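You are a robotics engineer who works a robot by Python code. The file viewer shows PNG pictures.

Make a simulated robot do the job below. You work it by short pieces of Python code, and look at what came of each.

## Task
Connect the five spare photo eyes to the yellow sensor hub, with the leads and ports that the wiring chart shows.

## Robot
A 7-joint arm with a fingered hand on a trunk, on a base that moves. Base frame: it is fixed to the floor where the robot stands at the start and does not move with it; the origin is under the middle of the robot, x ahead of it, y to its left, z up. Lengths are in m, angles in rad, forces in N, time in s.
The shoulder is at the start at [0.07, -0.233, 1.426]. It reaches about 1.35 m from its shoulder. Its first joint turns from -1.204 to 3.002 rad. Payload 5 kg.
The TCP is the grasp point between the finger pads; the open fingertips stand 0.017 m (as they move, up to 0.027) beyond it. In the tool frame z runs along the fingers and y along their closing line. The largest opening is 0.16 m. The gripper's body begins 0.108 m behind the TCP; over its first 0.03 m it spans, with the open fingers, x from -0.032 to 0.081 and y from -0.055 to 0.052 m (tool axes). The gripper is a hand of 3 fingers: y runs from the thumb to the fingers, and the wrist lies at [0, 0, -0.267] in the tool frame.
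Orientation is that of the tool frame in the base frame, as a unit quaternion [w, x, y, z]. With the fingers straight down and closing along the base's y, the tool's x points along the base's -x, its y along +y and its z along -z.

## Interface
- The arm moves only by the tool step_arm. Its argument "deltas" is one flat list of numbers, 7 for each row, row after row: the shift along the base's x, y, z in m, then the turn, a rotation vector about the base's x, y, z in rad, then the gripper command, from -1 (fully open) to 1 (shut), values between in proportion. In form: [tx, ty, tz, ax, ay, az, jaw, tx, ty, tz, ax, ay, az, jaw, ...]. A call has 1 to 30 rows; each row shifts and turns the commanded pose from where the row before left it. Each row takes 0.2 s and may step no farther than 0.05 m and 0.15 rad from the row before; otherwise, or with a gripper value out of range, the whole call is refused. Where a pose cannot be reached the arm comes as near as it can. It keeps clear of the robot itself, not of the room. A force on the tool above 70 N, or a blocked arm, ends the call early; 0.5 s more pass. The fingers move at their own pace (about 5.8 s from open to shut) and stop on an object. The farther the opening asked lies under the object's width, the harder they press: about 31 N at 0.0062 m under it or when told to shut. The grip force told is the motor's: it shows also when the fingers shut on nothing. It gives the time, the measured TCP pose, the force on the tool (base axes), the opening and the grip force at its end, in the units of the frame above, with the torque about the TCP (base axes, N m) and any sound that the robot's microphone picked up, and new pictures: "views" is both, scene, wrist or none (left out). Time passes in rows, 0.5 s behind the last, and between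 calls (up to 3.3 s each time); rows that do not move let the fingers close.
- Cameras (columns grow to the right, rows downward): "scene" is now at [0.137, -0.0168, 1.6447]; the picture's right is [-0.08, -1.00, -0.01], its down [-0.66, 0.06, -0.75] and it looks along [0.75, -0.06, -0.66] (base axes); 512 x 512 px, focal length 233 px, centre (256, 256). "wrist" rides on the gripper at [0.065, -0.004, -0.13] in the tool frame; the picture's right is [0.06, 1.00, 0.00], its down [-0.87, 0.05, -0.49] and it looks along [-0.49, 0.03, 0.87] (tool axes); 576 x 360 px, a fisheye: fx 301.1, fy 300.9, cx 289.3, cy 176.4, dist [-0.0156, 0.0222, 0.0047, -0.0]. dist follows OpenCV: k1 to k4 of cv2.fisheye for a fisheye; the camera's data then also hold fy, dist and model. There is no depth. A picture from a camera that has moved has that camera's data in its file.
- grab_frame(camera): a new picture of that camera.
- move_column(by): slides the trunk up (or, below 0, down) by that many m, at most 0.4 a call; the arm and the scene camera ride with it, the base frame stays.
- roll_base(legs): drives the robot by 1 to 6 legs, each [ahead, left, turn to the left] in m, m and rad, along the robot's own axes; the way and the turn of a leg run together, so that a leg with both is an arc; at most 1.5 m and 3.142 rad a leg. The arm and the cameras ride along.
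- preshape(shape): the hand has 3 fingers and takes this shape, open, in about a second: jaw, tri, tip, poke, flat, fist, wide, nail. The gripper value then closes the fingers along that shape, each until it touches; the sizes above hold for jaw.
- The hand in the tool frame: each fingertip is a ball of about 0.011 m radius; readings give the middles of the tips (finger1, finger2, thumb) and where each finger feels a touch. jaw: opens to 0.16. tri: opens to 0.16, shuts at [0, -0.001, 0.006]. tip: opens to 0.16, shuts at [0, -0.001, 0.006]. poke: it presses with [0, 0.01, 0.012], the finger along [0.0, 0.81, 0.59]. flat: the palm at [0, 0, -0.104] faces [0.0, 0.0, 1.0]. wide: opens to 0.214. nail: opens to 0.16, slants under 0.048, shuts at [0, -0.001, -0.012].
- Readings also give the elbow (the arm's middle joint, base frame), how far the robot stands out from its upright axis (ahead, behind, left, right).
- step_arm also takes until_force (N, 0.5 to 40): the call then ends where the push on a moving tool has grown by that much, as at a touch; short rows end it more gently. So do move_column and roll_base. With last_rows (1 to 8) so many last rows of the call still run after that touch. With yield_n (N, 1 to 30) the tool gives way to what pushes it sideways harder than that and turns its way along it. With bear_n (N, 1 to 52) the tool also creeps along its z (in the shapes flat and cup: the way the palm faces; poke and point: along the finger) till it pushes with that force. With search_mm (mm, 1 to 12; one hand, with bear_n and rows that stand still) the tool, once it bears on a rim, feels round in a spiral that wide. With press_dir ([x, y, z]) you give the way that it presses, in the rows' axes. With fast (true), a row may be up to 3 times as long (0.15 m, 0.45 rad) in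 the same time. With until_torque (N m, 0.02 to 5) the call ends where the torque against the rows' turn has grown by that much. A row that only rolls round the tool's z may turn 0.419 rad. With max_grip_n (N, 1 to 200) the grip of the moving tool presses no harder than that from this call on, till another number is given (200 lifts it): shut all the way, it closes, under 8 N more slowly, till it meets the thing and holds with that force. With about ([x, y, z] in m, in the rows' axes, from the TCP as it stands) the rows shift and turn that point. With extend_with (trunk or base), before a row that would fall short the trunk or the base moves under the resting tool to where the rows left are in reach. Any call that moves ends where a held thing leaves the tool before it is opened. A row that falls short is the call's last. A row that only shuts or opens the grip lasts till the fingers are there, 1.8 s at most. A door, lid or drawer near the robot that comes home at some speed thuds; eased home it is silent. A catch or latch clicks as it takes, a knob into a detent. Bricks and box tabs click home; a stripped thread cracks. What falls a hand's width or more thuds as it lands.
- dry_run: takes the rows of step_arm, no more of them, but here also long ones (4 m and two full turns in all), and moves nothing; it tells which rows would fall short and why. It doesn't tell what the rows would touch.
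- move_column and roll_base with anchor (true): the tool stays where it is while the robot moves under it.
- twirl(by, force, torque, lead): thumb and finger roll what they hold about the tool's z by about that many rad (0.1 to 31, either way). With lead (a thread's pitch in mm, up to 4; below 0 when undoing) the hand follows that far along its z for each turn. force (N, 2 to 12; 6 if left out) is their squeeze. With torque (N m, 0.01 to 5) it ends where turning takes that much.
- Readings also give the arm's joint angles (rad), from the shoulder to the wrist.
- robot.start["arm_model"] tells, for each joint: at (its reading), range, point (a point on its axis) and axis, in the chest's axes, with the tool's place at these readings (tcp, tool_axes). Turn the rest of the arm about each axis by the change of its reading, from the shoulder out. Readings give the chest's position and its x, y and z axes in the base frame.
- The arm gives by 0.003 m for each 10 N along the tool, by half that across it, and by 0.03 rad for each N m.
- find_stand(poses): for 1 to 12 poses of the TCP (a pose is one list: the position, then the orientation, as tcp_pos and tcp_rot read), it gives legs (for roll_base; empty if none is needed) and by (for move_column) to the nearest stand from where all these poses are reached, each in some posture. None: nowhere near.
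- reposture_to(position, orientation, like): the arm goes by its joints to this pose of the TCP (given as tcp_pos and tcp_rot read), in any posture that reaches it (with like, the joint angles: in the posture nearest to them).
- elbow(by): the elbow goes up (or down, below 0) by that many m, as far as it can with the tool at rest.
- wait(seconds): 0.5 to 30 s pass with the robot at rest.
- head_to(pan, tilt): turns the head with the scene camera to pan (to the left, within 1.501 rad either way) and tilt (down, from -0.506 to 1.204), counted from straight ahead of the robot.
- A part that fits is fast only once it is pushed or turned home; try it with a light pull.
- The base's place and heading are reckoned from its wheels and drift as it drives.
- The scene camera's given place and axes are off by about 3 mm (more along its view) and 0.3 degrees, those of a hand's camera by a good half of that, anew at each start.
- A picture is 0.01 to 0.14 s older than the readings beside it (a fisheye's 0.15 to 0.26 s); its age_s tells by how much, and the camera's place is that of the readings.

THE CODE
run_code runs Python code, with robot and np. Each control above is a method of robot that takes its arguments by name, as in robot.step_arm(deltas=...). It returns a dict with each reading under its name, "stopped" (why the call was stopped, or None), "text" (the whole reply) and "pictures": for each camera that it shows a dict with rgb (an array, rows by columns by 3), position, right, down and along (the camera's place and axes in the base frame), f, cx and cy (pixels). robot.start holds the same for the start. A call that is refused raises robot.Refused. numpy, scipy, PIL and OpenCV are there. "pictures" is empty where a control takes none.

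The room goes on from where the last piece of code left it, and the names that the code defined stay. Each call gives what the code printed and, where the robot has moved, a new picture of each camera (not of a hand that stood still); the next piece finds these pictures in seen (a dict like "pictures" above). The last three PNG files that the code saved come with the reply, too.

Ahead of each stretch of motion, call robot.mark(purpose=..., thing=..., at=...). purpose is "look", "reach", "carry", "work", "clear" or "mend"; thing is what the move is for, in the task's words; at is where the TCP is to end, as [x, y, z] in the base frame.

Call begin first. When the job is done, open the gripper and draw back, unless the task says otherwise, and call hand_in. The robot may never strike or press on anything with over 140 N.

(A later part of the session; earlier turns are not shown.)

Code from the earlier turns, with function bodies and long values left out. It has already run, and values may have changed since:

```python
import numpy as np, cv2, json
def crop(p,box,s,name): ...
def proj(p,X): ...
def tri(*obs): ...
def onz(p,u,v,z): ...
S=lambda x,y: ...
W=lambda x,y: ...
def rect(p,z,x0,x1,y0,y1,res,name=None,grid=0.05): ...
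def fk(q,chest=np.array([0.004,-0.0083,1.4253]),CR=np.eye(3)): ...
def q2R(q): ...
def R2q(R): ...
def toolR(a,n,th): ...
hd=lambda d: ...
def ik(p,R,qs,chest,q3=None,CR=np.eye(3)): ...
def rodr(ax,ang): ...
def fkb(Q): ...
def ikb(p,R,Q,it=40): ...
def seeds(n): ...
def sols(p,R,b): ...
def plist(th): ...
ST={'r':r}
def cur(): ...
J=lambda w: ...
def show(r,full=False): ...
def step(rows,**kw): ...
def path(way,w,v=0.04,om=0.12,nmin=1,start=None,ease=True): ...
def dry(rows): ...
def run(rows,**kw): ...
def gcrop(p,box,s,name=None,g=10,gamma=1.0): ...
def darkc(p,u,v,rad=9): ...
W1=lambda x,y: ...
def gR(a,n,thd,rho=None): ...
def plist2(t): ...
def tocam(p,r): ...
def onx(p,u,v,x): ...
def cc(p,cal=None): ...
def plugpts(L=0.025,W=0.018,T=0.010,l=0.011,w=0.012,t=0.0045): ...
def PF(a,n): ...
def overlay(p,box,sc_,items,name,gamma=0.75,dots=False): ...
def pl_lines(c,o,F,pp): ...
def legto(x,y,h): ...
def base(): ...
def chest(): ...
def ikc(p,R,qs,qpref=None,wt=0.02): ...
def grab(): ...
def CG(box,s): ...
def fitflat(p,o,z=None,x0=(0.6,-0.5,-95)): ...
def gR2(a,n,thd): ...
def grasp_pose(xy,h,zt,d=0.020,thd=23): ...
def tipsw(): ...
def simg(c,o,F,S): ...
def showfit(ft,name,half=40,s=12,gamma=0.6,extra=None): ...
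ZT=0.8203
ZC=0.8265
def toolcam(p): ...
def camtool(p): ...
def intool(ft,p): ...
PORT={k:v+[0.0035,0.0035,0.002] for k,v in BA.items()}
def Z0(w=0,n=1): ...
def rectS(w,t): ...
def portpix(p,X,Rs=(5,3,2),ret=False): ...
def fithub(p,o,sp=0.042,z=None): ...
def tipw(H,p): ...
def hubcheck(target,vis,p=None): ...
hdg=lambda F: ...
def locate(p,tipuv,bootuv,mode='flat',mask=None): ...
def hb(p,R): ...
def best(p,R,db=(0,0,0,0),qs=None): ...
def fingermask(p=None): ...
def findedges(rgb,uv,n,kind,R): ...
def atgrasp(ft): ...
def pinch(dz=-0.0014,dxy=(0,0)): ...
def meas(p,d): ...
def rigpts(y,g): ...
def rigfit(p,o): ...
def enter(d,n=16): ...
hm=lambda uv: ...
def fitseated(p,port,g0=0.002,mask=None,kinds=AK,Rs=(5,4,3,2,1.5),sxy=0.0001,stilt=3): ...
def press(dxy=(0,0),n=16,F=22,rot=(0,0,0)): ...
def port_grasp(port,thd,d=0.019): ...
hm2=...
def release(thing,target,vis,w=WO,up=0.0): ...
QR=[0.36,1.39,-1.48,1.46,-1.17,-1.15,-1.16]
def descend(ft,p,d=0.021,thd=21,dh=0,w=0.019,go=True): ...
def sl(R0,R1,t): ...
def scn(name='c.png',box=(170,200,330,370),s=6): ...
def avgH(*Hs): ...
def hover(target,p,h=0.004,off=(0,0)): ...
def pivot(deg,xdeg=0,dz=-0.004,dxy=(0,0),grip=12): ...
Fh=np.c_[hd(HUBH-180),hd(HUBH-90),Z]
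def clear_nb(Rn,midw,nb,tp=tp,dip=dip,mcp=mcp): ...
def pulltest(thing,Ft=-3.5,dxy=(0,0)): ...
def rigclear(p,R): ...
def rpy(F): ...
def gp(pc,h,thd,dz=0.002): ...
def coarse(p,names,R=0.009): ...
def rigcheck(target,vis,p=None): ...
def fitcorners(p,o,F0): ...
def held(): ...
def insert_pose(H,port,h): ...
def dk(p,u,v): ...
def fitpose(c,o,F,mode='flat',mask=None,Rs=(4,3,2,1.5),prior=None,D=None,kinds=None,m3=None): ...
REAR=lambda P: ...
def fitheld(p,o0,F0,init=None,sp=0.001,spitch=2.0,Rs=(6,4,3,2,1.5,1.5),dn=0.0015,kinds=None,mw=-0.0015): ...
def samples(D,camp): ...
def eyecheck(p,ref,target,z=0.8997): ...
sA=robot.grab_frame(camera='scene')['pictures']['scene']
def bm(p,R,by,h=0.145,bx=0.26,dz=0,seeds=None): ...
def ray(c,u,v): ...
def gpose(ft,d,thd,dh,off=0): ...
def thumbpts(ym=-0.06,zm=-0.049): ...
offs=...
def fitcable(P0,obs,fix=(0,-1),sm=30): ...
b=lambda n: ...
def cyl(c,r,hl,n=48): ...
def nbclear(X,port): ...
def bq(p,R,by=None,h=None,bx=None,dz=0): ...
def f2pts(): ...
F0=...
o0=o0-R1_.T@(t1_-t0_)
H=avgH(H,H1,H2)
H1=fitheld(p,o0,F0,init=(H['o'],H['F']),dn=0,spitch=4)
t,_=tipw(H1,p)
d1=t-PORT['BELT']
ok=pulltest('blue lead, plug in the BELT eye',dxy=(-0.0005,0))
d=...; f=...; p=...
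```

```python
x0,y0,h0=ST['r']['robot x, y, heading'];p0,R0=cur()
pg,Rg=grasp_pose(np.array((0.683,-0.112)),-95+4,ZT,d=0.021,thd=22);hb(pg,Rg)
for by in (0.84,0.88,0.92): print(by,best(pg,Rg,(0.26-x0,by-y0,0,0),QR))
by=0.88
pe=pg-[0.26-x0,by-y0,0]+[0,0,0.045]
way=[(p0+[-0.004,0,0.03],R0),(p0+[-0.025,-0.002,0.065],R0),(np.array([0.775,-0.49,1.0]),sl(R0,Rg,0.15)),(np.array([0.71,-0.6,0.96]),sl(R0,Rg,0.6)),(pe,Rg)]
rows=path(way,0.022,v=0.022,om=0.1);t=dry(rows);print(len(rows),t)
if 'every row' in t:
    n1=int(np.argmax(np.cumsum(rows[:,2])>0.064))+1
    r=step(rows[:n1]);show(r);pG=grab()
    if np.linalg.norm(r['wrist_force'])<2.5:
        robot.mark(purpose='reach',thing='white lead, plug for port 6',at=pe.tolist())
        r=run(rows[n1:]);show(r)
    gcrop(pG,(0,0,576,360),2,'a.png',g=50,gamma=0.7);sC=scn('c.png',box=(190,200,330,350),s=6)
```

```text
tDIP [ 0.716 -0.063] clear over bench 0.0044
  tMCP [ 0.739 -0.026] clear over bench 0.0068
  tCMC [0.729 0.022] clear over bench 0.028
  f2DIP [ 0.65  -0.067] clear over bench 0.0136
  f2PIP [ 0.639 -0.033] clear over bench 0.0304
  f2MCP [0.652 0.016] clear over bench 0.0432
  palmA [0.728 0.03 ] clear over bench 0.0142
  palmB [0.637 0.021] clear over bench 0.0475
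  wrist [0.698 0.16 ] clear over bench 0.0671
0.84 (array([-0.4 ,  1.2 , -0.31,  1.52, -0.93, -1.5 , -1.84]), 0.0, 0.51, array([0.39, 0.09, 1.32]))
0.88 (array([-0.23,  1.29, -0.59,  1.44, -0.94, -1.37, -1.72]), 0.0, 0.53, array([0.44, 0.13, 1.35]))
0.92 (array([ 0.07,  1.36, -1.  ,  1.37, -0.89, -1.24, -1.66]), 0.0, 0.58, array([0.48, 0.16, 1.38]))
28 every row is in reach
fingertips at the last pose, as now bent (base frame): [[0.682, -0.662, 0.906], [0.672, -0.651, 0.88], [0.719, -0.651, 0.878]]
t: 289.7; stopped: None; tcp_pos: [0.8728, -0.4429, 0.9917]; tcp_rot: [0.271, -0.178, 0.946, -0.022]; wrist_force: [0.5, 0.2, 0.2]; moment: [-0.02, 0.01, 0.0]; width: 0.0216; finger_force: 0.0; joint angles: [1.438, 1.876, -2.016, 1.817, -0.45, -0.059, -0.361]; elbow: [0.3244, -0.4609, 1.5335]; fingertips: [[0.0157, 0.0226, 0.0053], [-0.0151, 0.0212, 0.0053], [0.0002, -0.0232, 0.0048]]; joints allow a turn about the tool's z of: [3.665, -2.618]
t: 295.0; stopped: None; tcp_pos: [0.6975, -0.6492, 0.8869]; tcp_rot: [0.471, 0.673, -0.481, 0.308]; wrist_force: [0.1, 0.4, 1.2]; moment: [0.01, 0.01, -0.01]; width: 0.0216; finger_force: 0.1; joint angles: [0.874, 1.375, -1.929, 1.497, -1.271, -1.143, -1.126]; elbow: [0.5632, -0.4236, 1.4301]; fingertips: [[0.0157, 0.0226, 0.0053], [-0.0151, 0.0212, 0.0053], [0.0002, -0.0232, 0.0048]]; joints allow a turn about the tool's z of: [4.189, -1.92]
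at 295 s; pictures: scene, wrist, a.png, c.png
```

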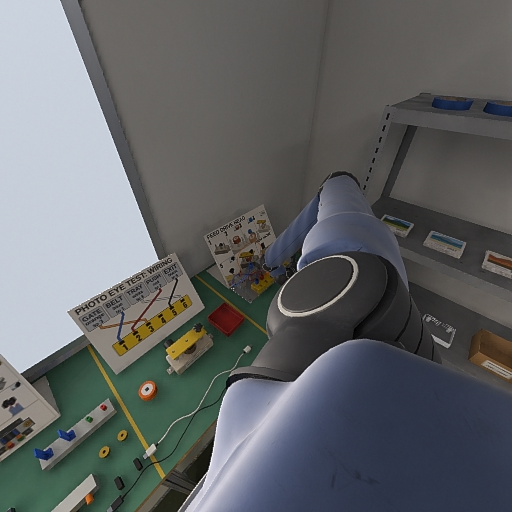

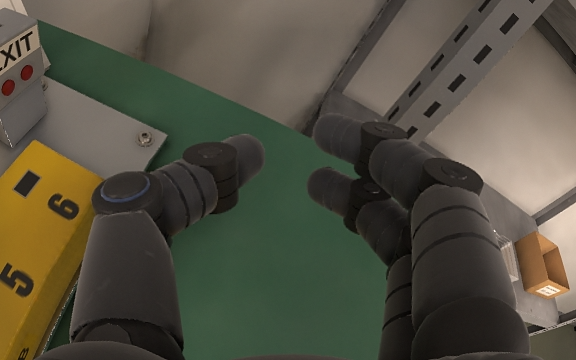

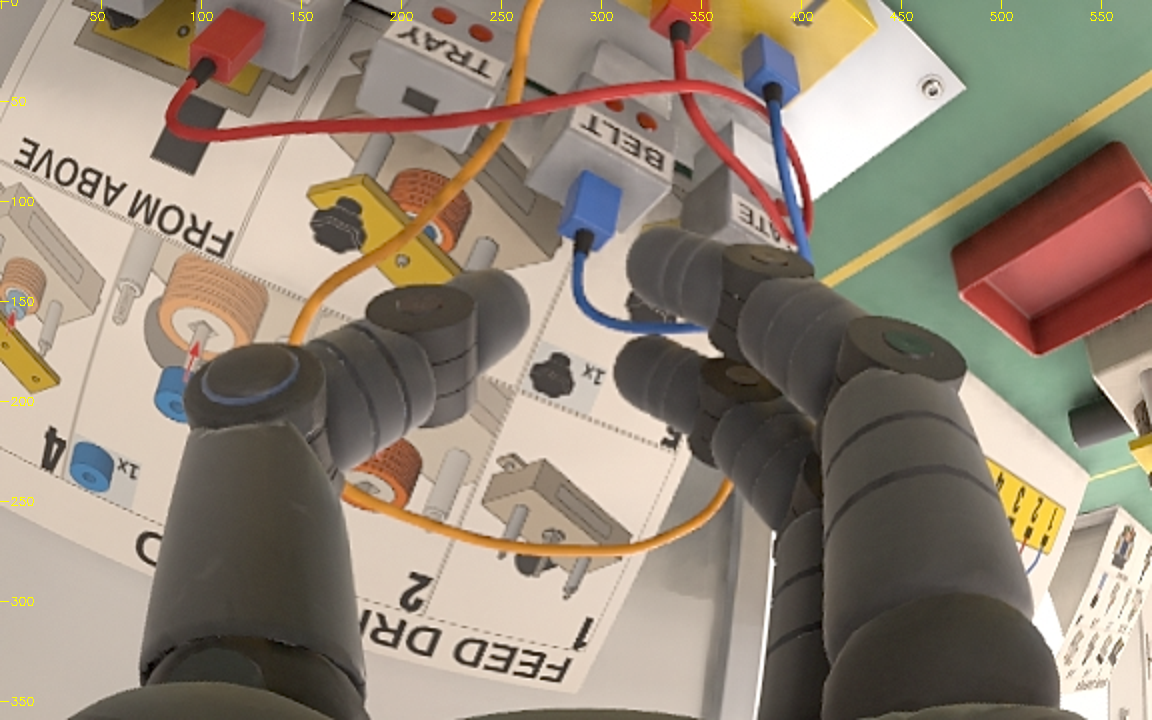

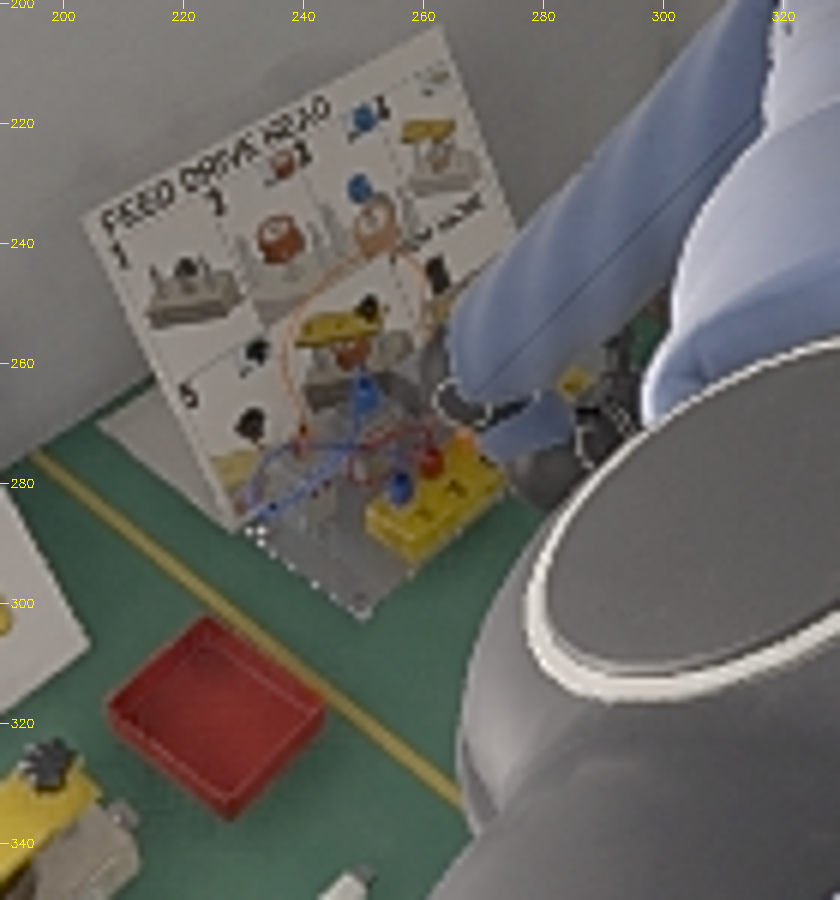

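```python
ch,CR=chest();print(np.array(fk(np.array(ST['r']['joint angles']),ch,CR)[2]).round(3))
print('knob',tri((sA,171,349),(sC,197.5,327)))
print('white',onz(sC,251-offs[0],345.5-offs[1],ZC),onz(sC,243.5-offs[0],352.5-offs[1],ZC))
gcrop(sC,(90,320,270,512),6,'c.png',g=20,gamma=0.7)
```

```text
[[ 0.364  0.183  1.532]
 [ 0.377  0.096  1.532]
 [ 0.427 -0.063  1.51 ]
 [ 0.56  -0.426  1.429]
 [ 0.768 -0.385  1.059]
 [ 0.705 -0.398  0.99 ]
 [ 0.703 -0.449  0.971]]
knob (array([ 0.8486, -0.0211,  0.9409]), [0.0002, 0.0002])
white [ 0.6755 -0.1237  0.8265] [ 0.6824 -0.082   0.8265]
at 295 s; pictures: c.png
```

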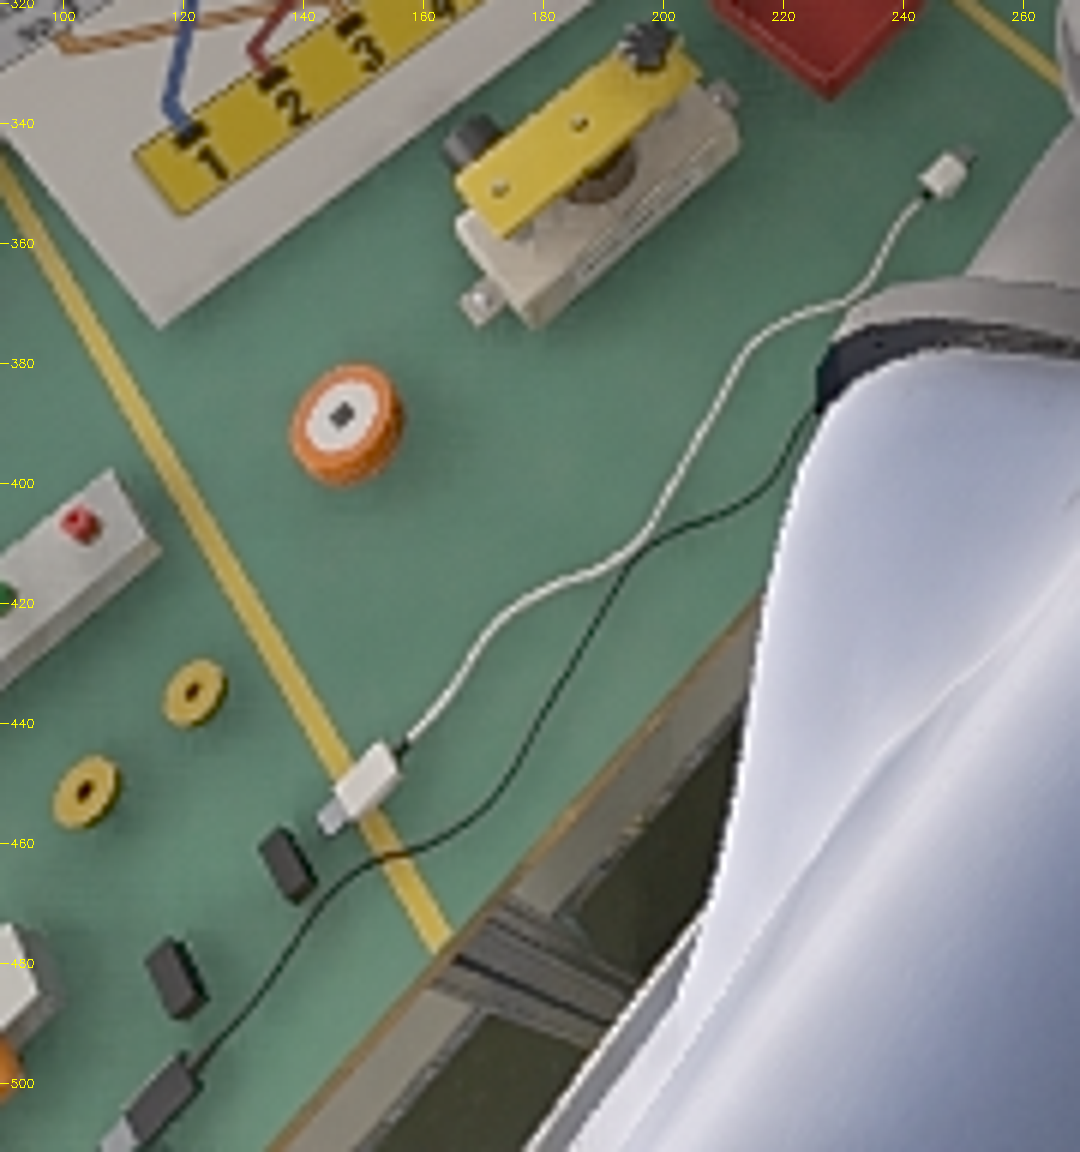

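```python
sG=sC
robot.mark(purpose='reach',thing='white lead, plug for port 6',at=(pg+[0,0,0.045]).tolist())
r=robot.roll_base(legs=[legto(0.262,0.87,h0)]);ST['r']=r;show(r);print(r['robot x, y, heading'])
p=grab();gcrop(p,(200,100,400,280),5,'a.png',g=20,gamma=0.9)
```

```text
t: 298.3; stopped: None; tcp_pos: [0.6861, -0.0749, 0.8848]; tcp_rot: [0.469, 0.674, -0.48, 0.309]; wrist_force: [0.9, 0.0, -0.7]; moment: [0.04, 0.0, 0.01]; width: 0.0216; finger_force: 0.0; joint angles: [0.874, 1.375, -1.929, 1.496, -1.264, -1.14, -1.131]; elbow: [0.5478, 0.1521, 1.428]; fingertips: [[0.0157, 0.0226, 0.0053], [-0.0151, 0.0212, 0.0053], [0.0002, -0.0232, 0.0048]]
[0.2571, 0.8879, 0.157]
at 298 s; pictures: scene, wrist, a.png
```

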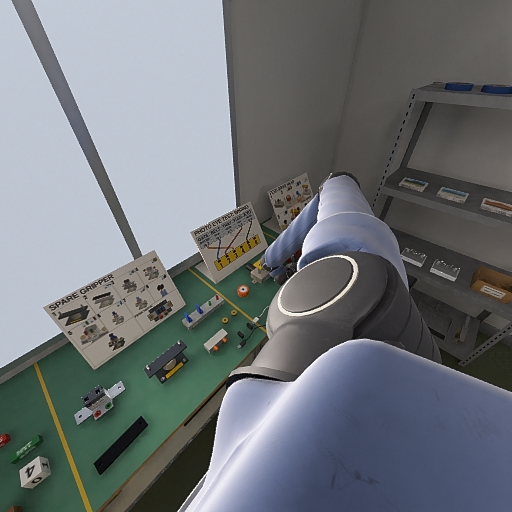

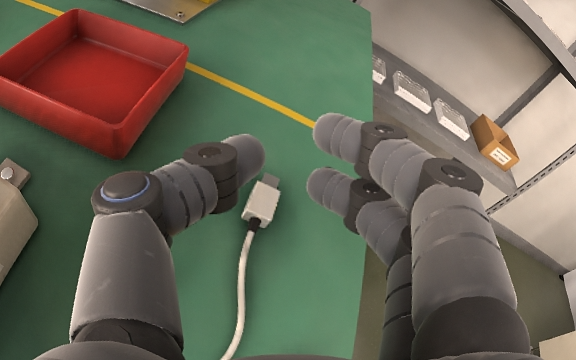

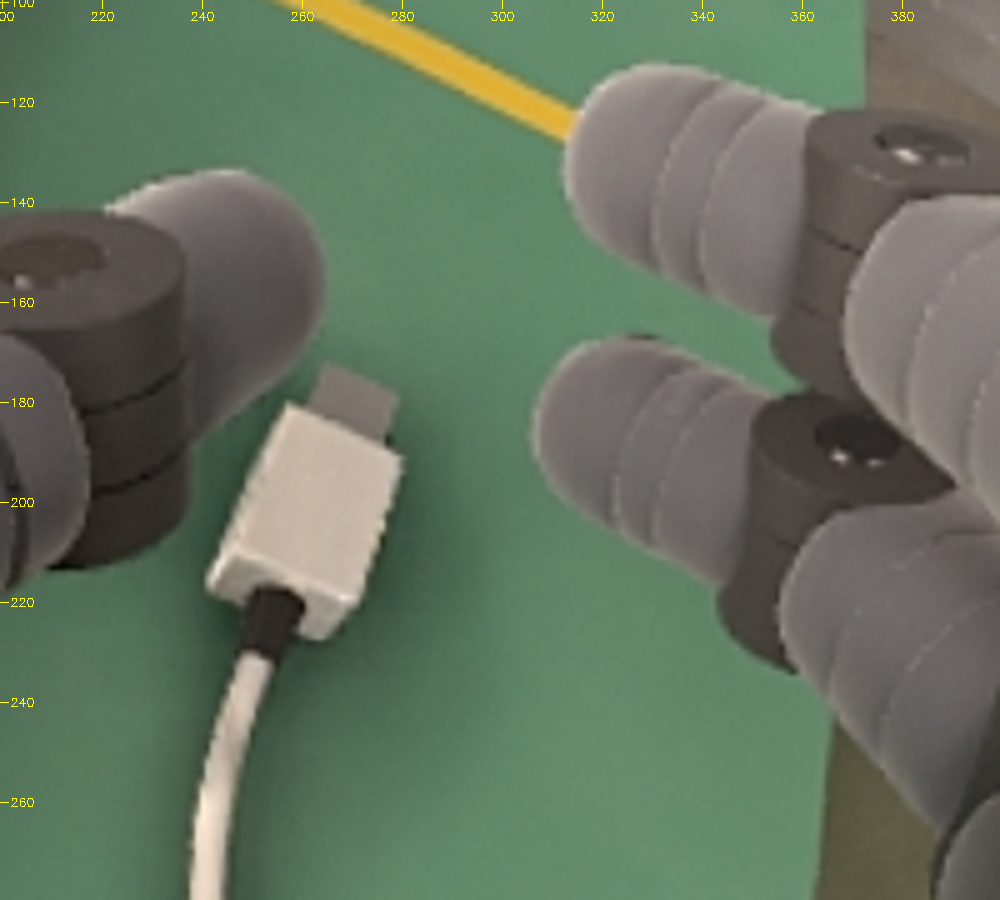

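```python
ft=locate(p,(272,175),(251,230),mask=fingermask());showfit(ft,'b.png')
ft['o']=onz(cc(p),*proj(cc(p),ft['o']),0.8258)
r=descend(ft,p,d=0.0205,thd=21,dh=0,w=0.021)
if r: w,ft,o0,F0=atgrasp(ft)
```

```text
len 0.0466 [ 0.6799 -0.102   0.8265] -96.8 0.37 | free z [ 0.6795 -0.1032  0.8247] -96.7 0.34
t: 302.4; stopped: stopped in row 18: the force on the tool changed by as much as was asked; the commanded pose now lies on the row's line, as far along as the tool got; tcp_pos: [0.685, -0.0774, 0.8418]; tcp_rot: [0.494, 0.644, -0.51, 0.285]; wrist_force: [0.2, 0.6, 2.0]; moment: [-0.02, 0.01, 0.01]; width: 0.0208; finger_force: 0.1; joint angles: [0.81, 1.255, -1.904, 1.323, -1.318, -1.031, -1.04]; elbow: [0.5865, 0.1795, 1.379]; fingertips: [[0.0149, 0.0215, 0.0058], [-0.0151, 0.0212, 0.0053], [0.0002, -0.0219, 0.0049]]; touch: [None, None, [-0.008, -0.0246, 0.0186]]; joints allow a turn about the tool's z of: [6.283, -2.094]; stopped in row 18: the force on the tool changed by as much as was asked; the commanded pose now lies on the row's line, as far along as the tool got
[ 0.6802 -0.1017  0.8261] -96.0 0.37 tips in plug frame [[-11.3, 11.4, 33.8], [-22.0, 21.7, 7.7], [-21.0, -24.0, 6.4]]
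at 302 s; pictures: scene, wrist, b.png, a.png
```

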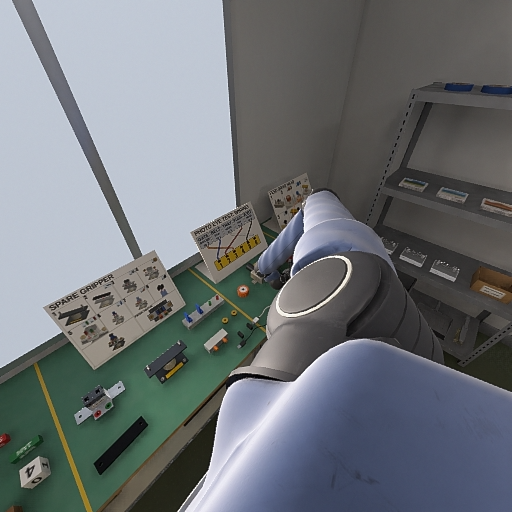

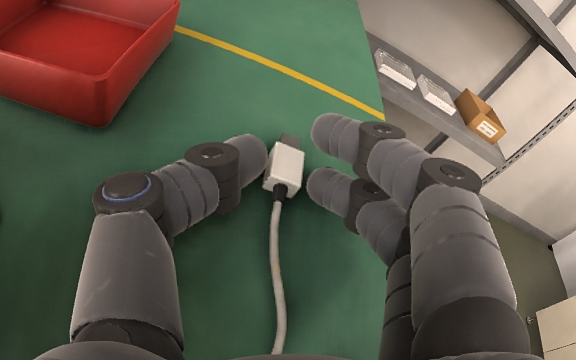

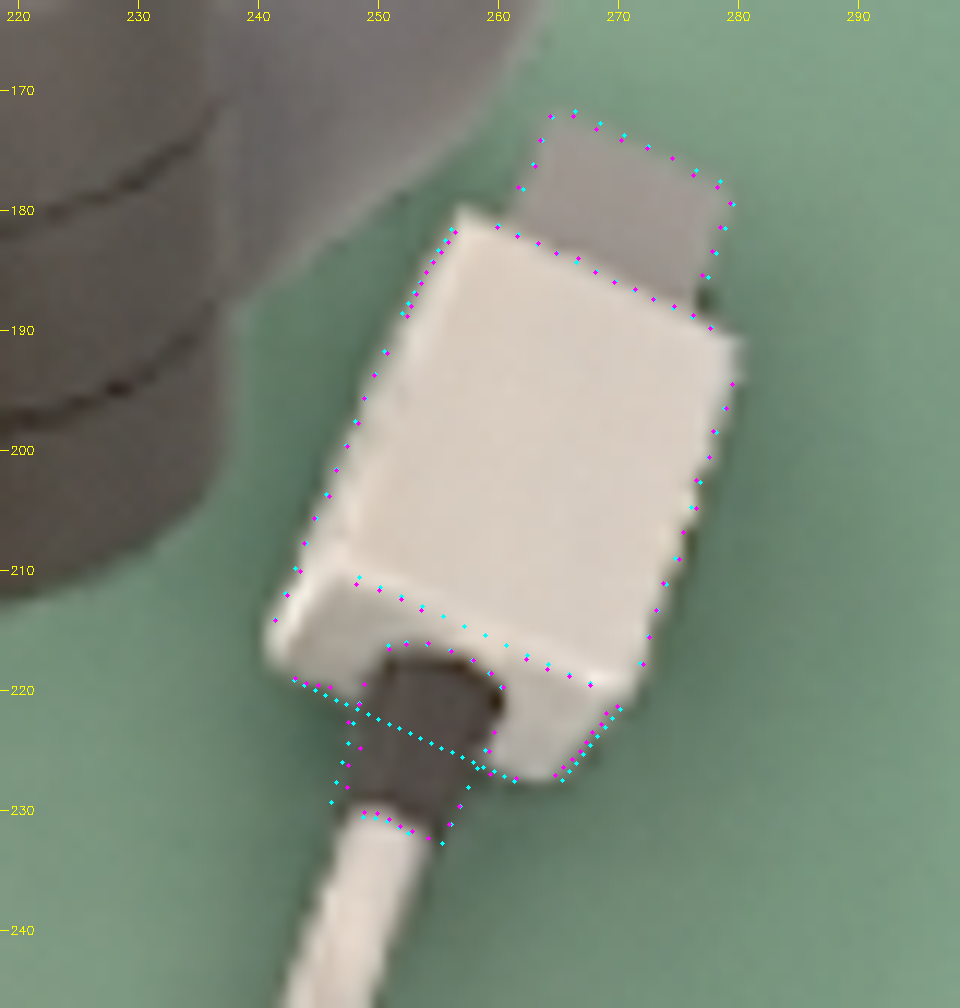

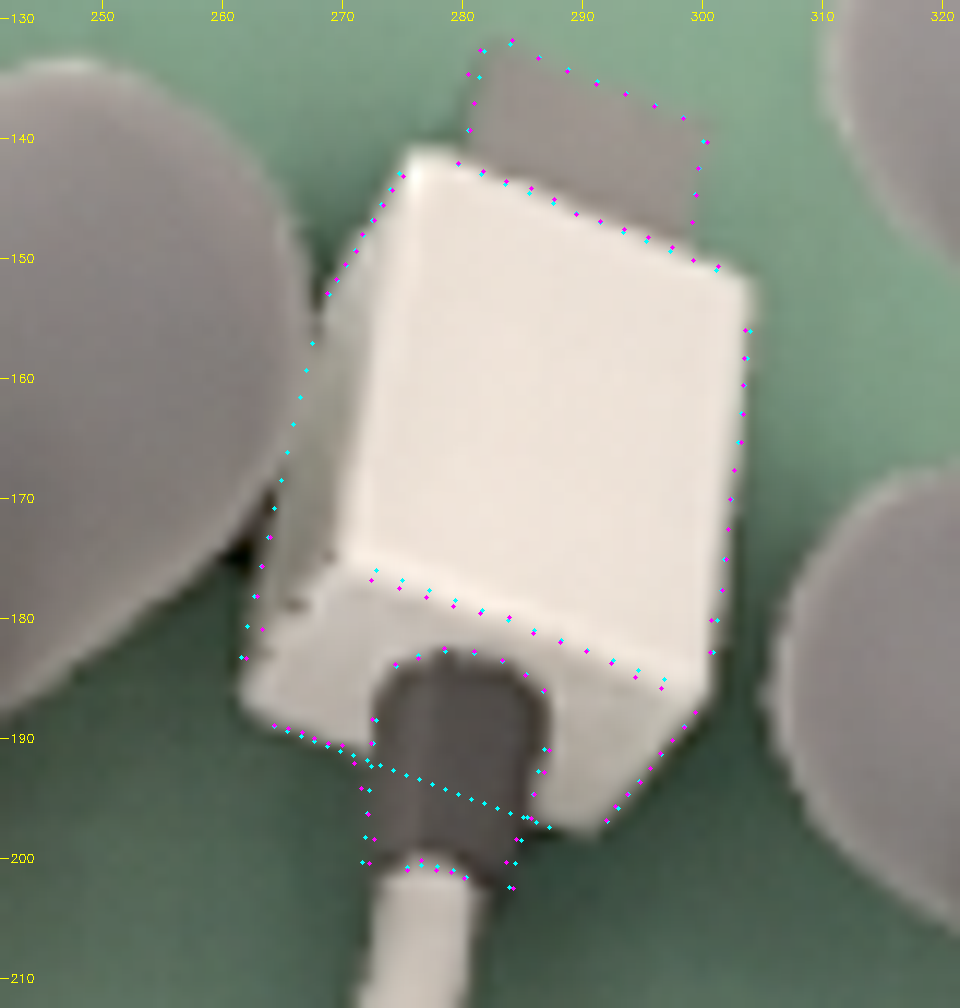

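```python
def pinchlift(w,thing,dxy=(0,0),dz=-0.001,to=(0,-0.02)):
    global o0,H,p
    t0_=camtool(w)[0];r=pinch(dz=dz,dxy=dxy)
    t1_,R1_=camtool(grab());o0=o0-R1_.T@(t1_-t0_);print((t1_-t0_))
    if held():
        robot.mark(purpose='carry',thing=thing,at=(cur()[0]+[to[0],to[1],0.04]).tolist())
        r=step([[k*to[0],k*to[1],z,0,0,0,1] for k,z in ((0,0.006),(0.1,0.01),(0.4,0.012),(0.5,0.012),(0,0))]);show(r)
        p=grab();H=fitheld(p,o0,F0,dn=0.0);showfit(H,'a.png')
pinchlift(w,'white lead, plug for port 6',to=(0.018,-0.02))
```

```text
[-0.6, -0.6, 0.9] 18.0 [[0.0154, -0.0001, 0.0027], [-0.0155, 0.0187, 0.0067], [-0.0006, -0.0133, 0.0034]]
t: 305.1; stopped: None; tcp_pos: [0.6857, -0.0774, 0.8401]; tcp_rot: [0.493, 0.645, -0.509, 0.285]; wrist_force: [-0.3, 0.5, 0.6]; moment: [-0.01, 0.0, -0.02]; width: 0.0053; finger_force: 30.7; joint angles: [0.808, 1.253, -1.904, 1.319, -1.314, -1.03, -1.044]; elbow: [0.5831, 0.1761, 1.3778]; mean force: [-0.13, -0.09, 1.03]; fingertips: [[0.0142, -0.0018, 0.001], [-0.0155, 0.0187, 0.0067], [-0.0008, -0.0123, 0.0033]]; touch: [None, [-0.012, 0.0117, 0.0058], [-0.0017, -0.0045, 0.0044]]; joints allow a turn about the tool's z of: [6.283, -2.094]
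[-0.0007 -0.0001 -0.0021]
t: 306.6; stopped: None; tcp_pos: [0.7036, -0.0978, 0.8786]; tcp_rot: [0.493, 0.645, -0.509, 0.285]; wrist_force: [0.1, -0.2, -0.1]; moment: [0.02, 0.0, -0.01]; width: 0.0053; finger_force: 31.3; joint angles: [0.86, 1.311, -1.883, 1.346, -1.319, -1.042, -1.121]; elbow: [0.5703, 0.1649, 1.4044]; fingertips: [[0.0142, -0.0018, 0.001], [-0.0155, 0.0187, 0.0067], [-0.0008, -0.0123, 0.0033]]; touch: [None, [-0.0109, 0.0118, 0.0067], [-0.0026, -0.005, 0.004]]; joints allow a turn about the tool's z of: [4.363, -1.92]
rms 0.4 55 roll,pitch,yaw [-6.9 -0.6 -5.9] rear shift [1.1 4.  0.5] tip [0.0007 0.002  0.0385]
 fingertips in plug frame [[-17.2, -15.6, 22.4], [-23.6, 16.1, 5.4], [-21.0, -18.3, 4.5]]
at 307 s; pictures: scene, wrist, a.png
```

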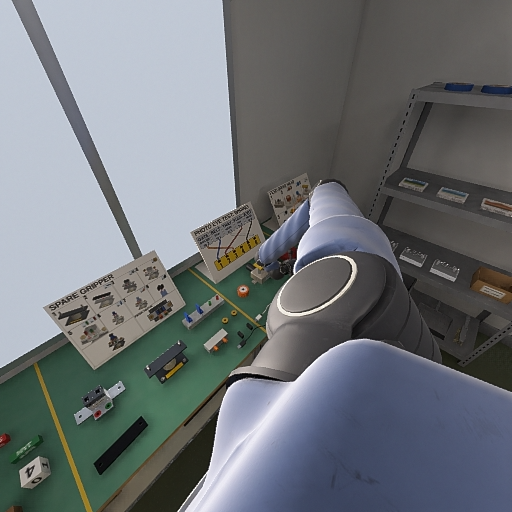

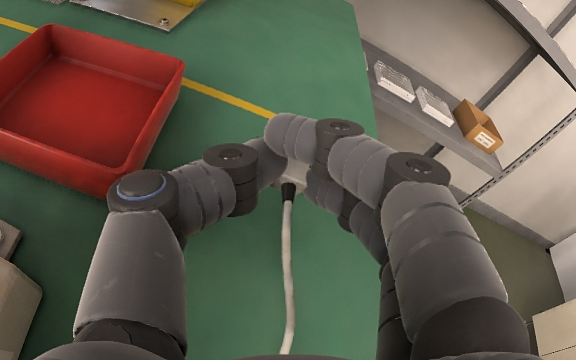

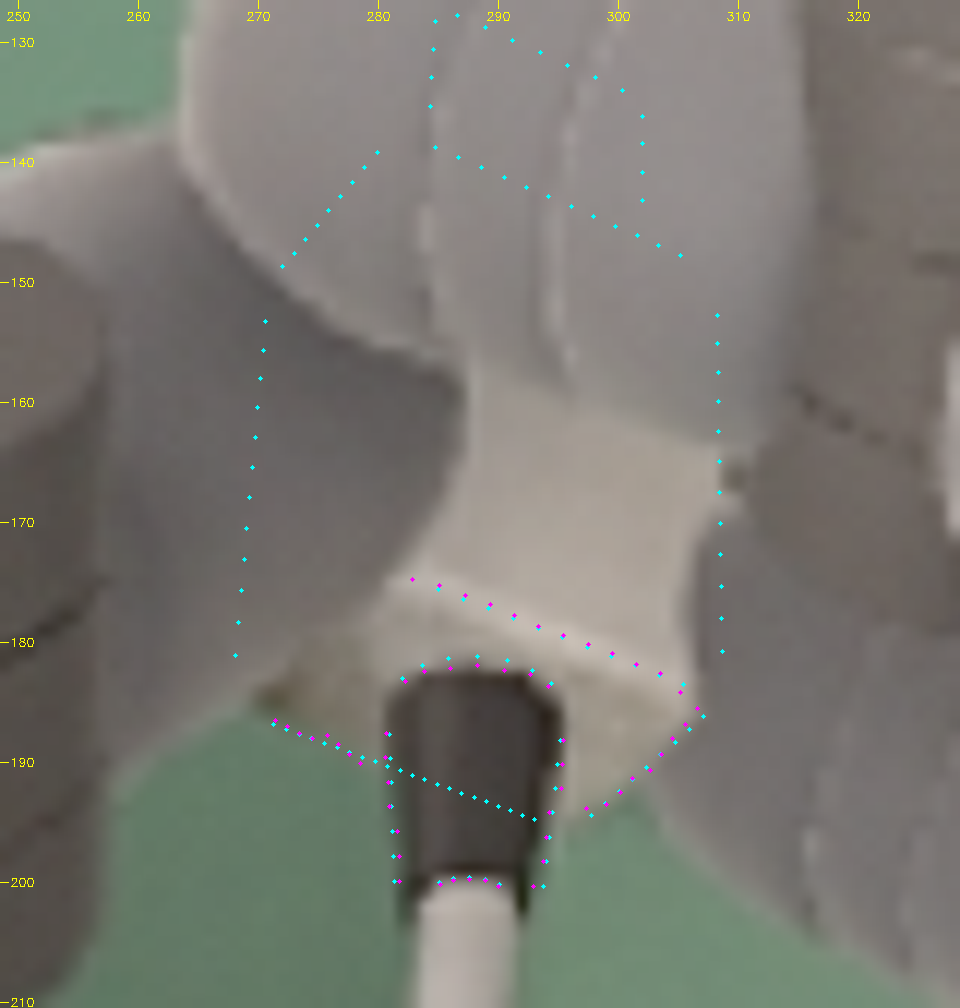

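```python
robot.mark(purpose='carry',thing='white lead, plug for port 6',at=(cur()[0]+[0,-0.52,0]).tolist())
r=robot.roll_base(legs=[legto(0.253,0.37,0.152)]);ST['r']=r;show(r);print(r['robot x, y, heading'])
p=grab();sC=scn('c.png',box=(110,200,330,500),s=4)
H1=fitheld(p,o0,F0,init=(H['o'],H['F']),dn=0);print(coarse(p,('p5','p6'),R=0.02))
```

```text
t: 311.3; stopped: None; tcp_pos: [0.708, -0.6327, 0.8784]; tcp_rot: [0.492, 0.646, -0.508, 0.285]; wrist_force: [-0.1, -0.7, -0.6]; moment: [0.01, -0.01, -0.01]; width: 0.004; finger_force: 31.2; joint angles: [0.862, 1.312, -1.883, 1.349, -1.323, -1.044, -1.115]; elbow: [0.5743, -0.3698, 1.4082]; fingertips: [[0.0142, -0.0018, 0.001], [-0.0155, 0.0187, 0.0067], [-0.0001, -0.0127, 0.0042]]; touch: [None, [-0.0123, 0.0117, 0.0064], [-0.0022, -0.0052, 0.005]]
[0.2578, 0.358, 0.161]
rms 0.45 54 roll,pitch,yaw [-5.6 -1.4 -4.6] rear shift [ 1.9  4.  -0.6] tip [0.0001 0.0027 0.0395]
 fingertips in plug frame [[-18.0, -15.5, 23.7], [-23.9, 15.9, 6.0], [-21.0, -19.0, 6.0]]
[0.003 0.001 0.   ]
at 311 s; pictures: scene, wrist, c.png
```

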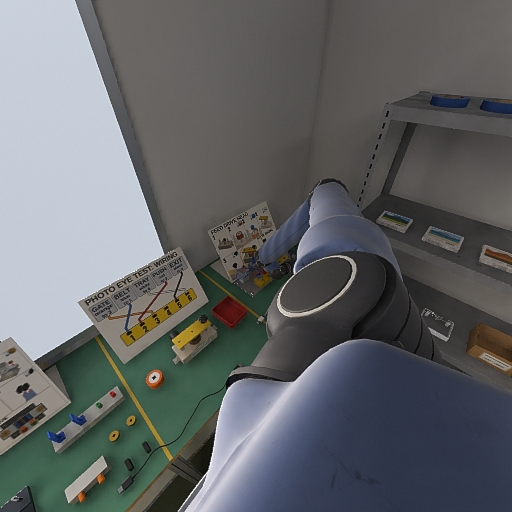

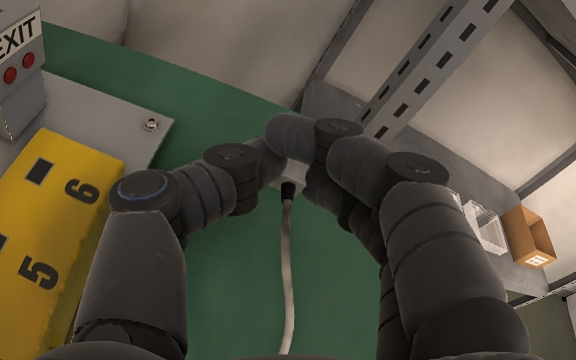

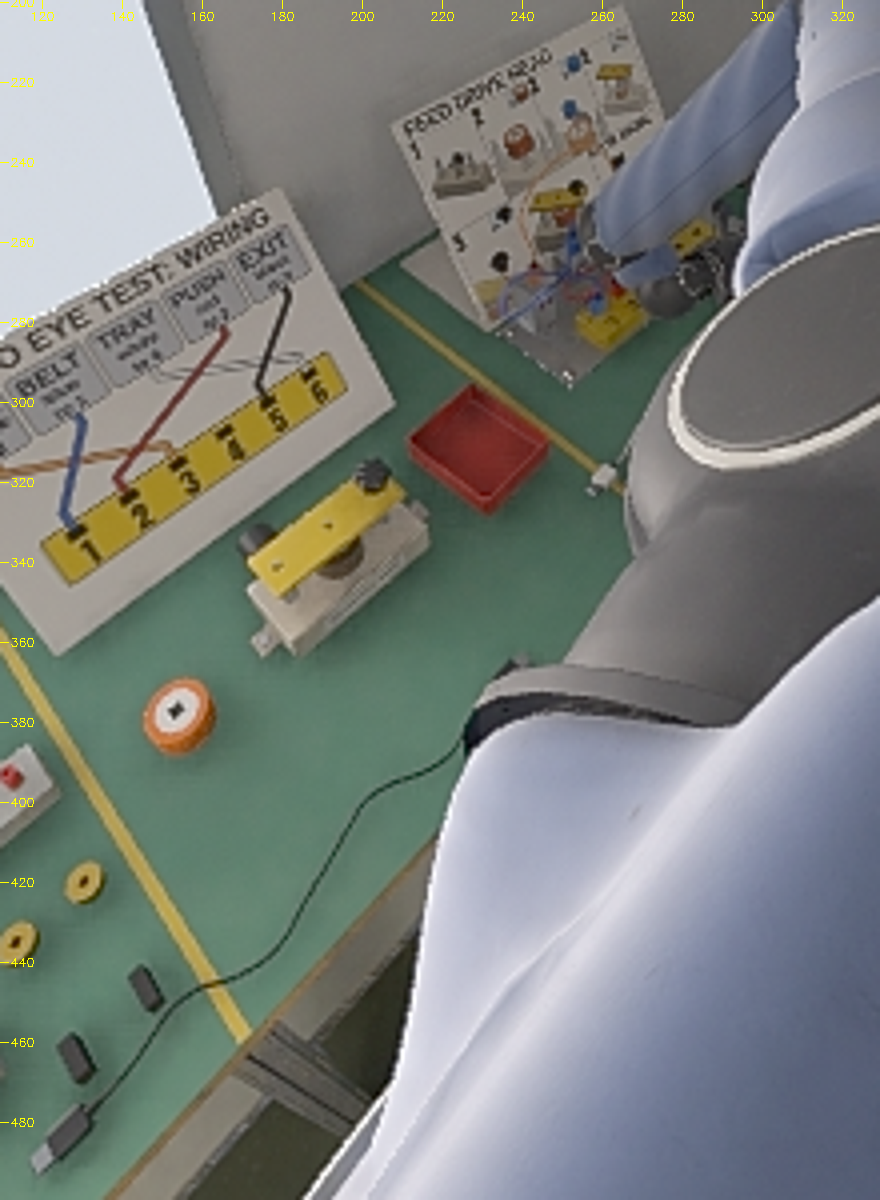

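```python
H=avgH(H,H1);p,d,rv=rigcheck('p6',('p6',),p)
p0,R0=camtool(p);pi_,Ri=insert_pose(H,PORT['p6'],0.036)
way=[(np.array([0.705,-0.66,0.915]),sl(R0,Ri,0.3)),(np.array([0.725,-0.665,0.94]),sl(R0,Ri,0.7)),(pi_+[-0.03,-0.02,0.012],sl(R0,Ri,0.97)),(pi_,Ri)]
rows=path(way,0,v=0.018,om=0.09);t=dry(rows);print(len(rows),t,pi_,best(pi_,Ri))
if 'every row' in t:
    robot.mark(purpose='carry',thing='white lead, plug for port 6',at=pi_.tolist())
    r=run(np.r_[rows,Z0()]);show(r)
    p=grab();gcrop(p,(0,0,576,360),2,'a.png',g=50,gamma=0.7);sC=scn('c.png',box=(190,200,330,350),s=6)
```

```text
rig [  0.8371  -0.4991   0.8562 173.75  ] 0.0 ['p6'] tip-port mm [-125.1  -65.1    9.7] rot [-69.8  70.6  68.2]
25 every row is in reach
fingertips at the last pose, as now bent (base frame): [[0.801, -0.616, 0.922], [0.822, -0.587, 0.928], [0.819, -0.62, 0.926]] [ 0.8123 -0.6103  0.9283] (array([ 0.06,  1.72, -1.16,  1.25, -0.07,  0.52, -0.16]), 0.0, 0.85, array([ 0.47, -0.42,  1.58]))
t: 316.9; stopped: None; tcp_pos: [0.8134, -0.6075, 0.9314]; tcp_rot: [0.194, -0.173, 0.965, 0.03]; wrist_force: [0.0, 0.1, -0.4]; moment: [0.02, 0.03, 0.01]; width: 0.0028; finger_force: 30.9; joint angles: [1.141, 1.714, -1.946, 1.25, -0.426, 0.459, -0.417]; elbow: [0.407, -0.4257, 1.5388]; fingertips: [[0.0148, -0.0031, 0.0011], [-0.0156, 0.0166, 0.0065], [-0.0002, -0.0125, 0.0051]]; touch: [None, [-0.0121, 0.0103, 0.0063], [-0.0022, -0.0062, 0.0046]]; joints allow a turn about the tool's z of: [4.189, -2.618]
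at 317 s; pictures: scene, wrist, a.png, c.png
```

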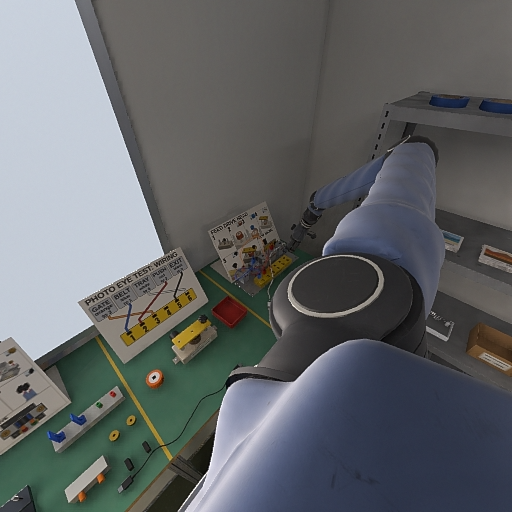

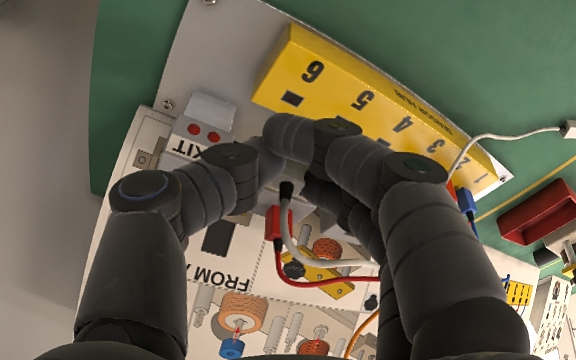

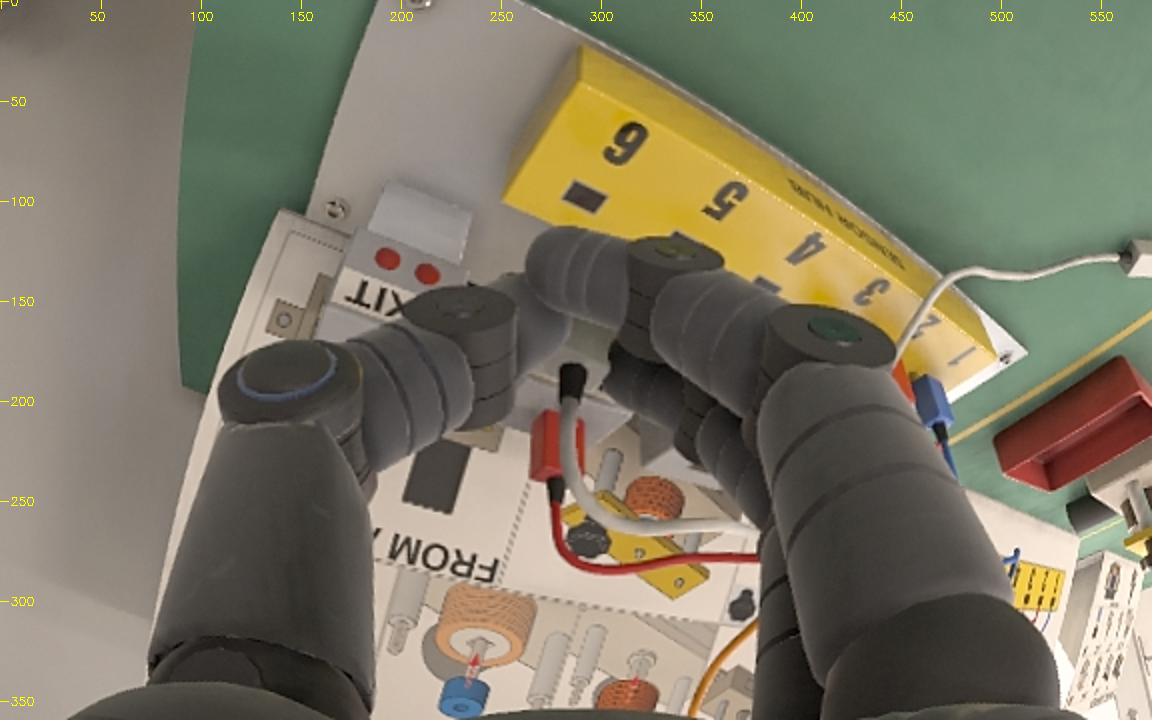

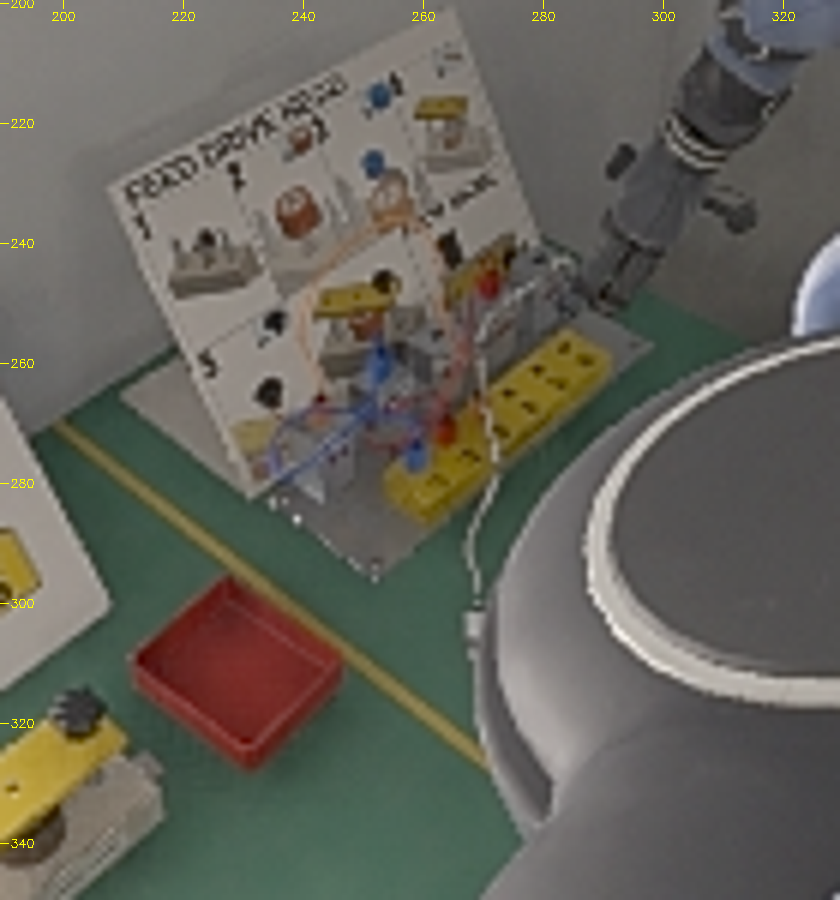

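```python
H1=fitheld(p,o0,F0,init=(H['o'],H['F']),dn=0,spitch=3);H2=fitheld(grab(),o0,F0,init=(H1['o'],H1['F']),dn=0,spitch=3);showfit(H2,'a.png')
print('old tip',H['o']+H['F']@[0.012,0,0])
p,d,rv=rigcheck('p6',('p6',),p);print(portpix(p,PORT['p6'],Rs=(2,1.5)))
```

```text
rms 0.58 55 roll,pitch,yaw [-6.3  5.5 -4.1] rear shift [0.8 2.8 0.3] tip [-0.0031  0.0002  0.0397]
 fingertips in plug frame [[-19.8, -15.9, 23.5], [-23.6, 15.4, 4.9], [-20.1, -17.4, 5.4]]
rms 0.56 54 roll,pitch,yaw [-5.8  5.6 -3.5] rear shift [0.7 2.8 0.3] tip [-0.0033  0.0006  0.0397]
 fingertips in plug frame [[-19.9, -15.9, 23.6], [-23.4, 15.4, 4.8], [-20.3, -17.4, 5.5]]
old tip [0.0004 0.0023 0.039 ]
rig [  0.8382  -0.4972   0.8562 173.75  ] 0.0 ['p6'] tip-port mm [-0.8 -0.1 37.7] rot [0.1 0.4 0. ]
(array([291.9386,  98.3094]), np.float64(13.2), np.float64(9.3), 0.1)
at 317 s; pictures: a.png
```

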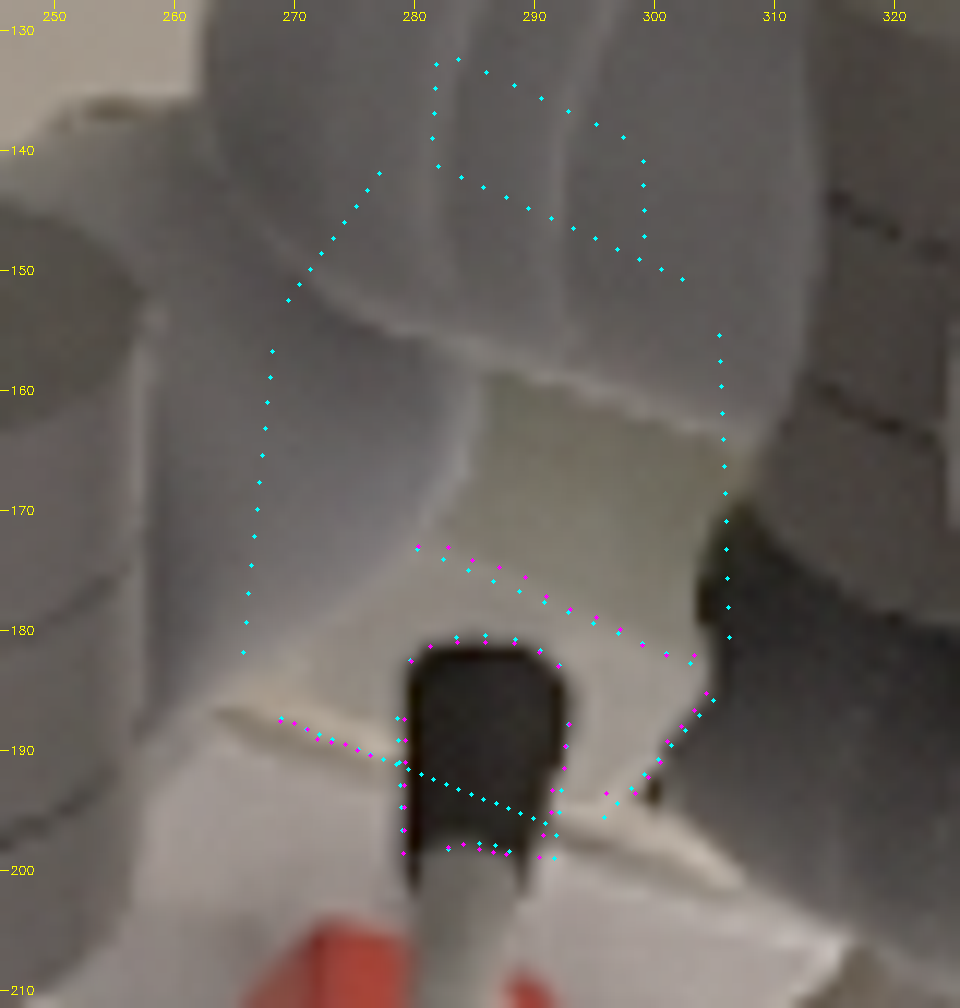

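```python
H=avgH(H,H,H1,H2,H2)
robot.mark(purpose='carry',thing='white lead, plug for port 6',at=insert_pose(H,PORT['p6'],0.004)[0].tolist())
hover('p6',p)
p=grab();gcrop(p,(130,0,430,260),4,'a.png',g=20,gamma=0.7)
H1=fitheld(p,o0,F0,init=(H['o'],H['F']),dn=0,spitch=3);showfit(H1,'b.png')
print('tip-port',tipw(H,p)[0]-PORT['p6'],tipw(H1,p)[0]-PORT['p6'])
```

```text
t: 318.2; stopped: None; tcp_pos: [0.8133, -0.6088, 0.8962]; tcp_rot: [0.165, -0.174, 0.97, 0.028]; wrist_force: [-0.1, 0.0, -0.2]; moment: [-0.01, -0.01, 0.0]; width: 0.0028; finger_force: 31.0; joint angles: [1.108, 1.653, -1.97, 1.203, -0.421, 0.452, -0.393]; elbow: [0.4378, -0.4245, 1.5227]; fingertips: [[0.0148, -0.0031, 0.0011], [-0.0156, 0.0166, 0.0065], [-0.0002, -0.0125, 0.0051]]; touch: [None, [-0.0118, 0.0103, 0.0059], [-0.0023, -0.0051, 0.0053]]; joints allow a turn about the tool's z of: [3.491, -2.618]
rms 0.48 50 roll,pitch,yaw [-3.1  7.6 -5.2] rear shift [0.4 2.7 0.1] tip [-0.0044 -0.0011  0.0396]
 fingertips in plug frame [[-20.1, -14.5, 24.8], [-23.6, 15.7, 4.3], [-19.7, -16.9, 6.8]]
tip-port [ 0.0005 -0.0009  0.0024] [ 0.0037 -0.0021  0.0031]
at 318 s; pictures: scene, wrist, a.png, b.png
```

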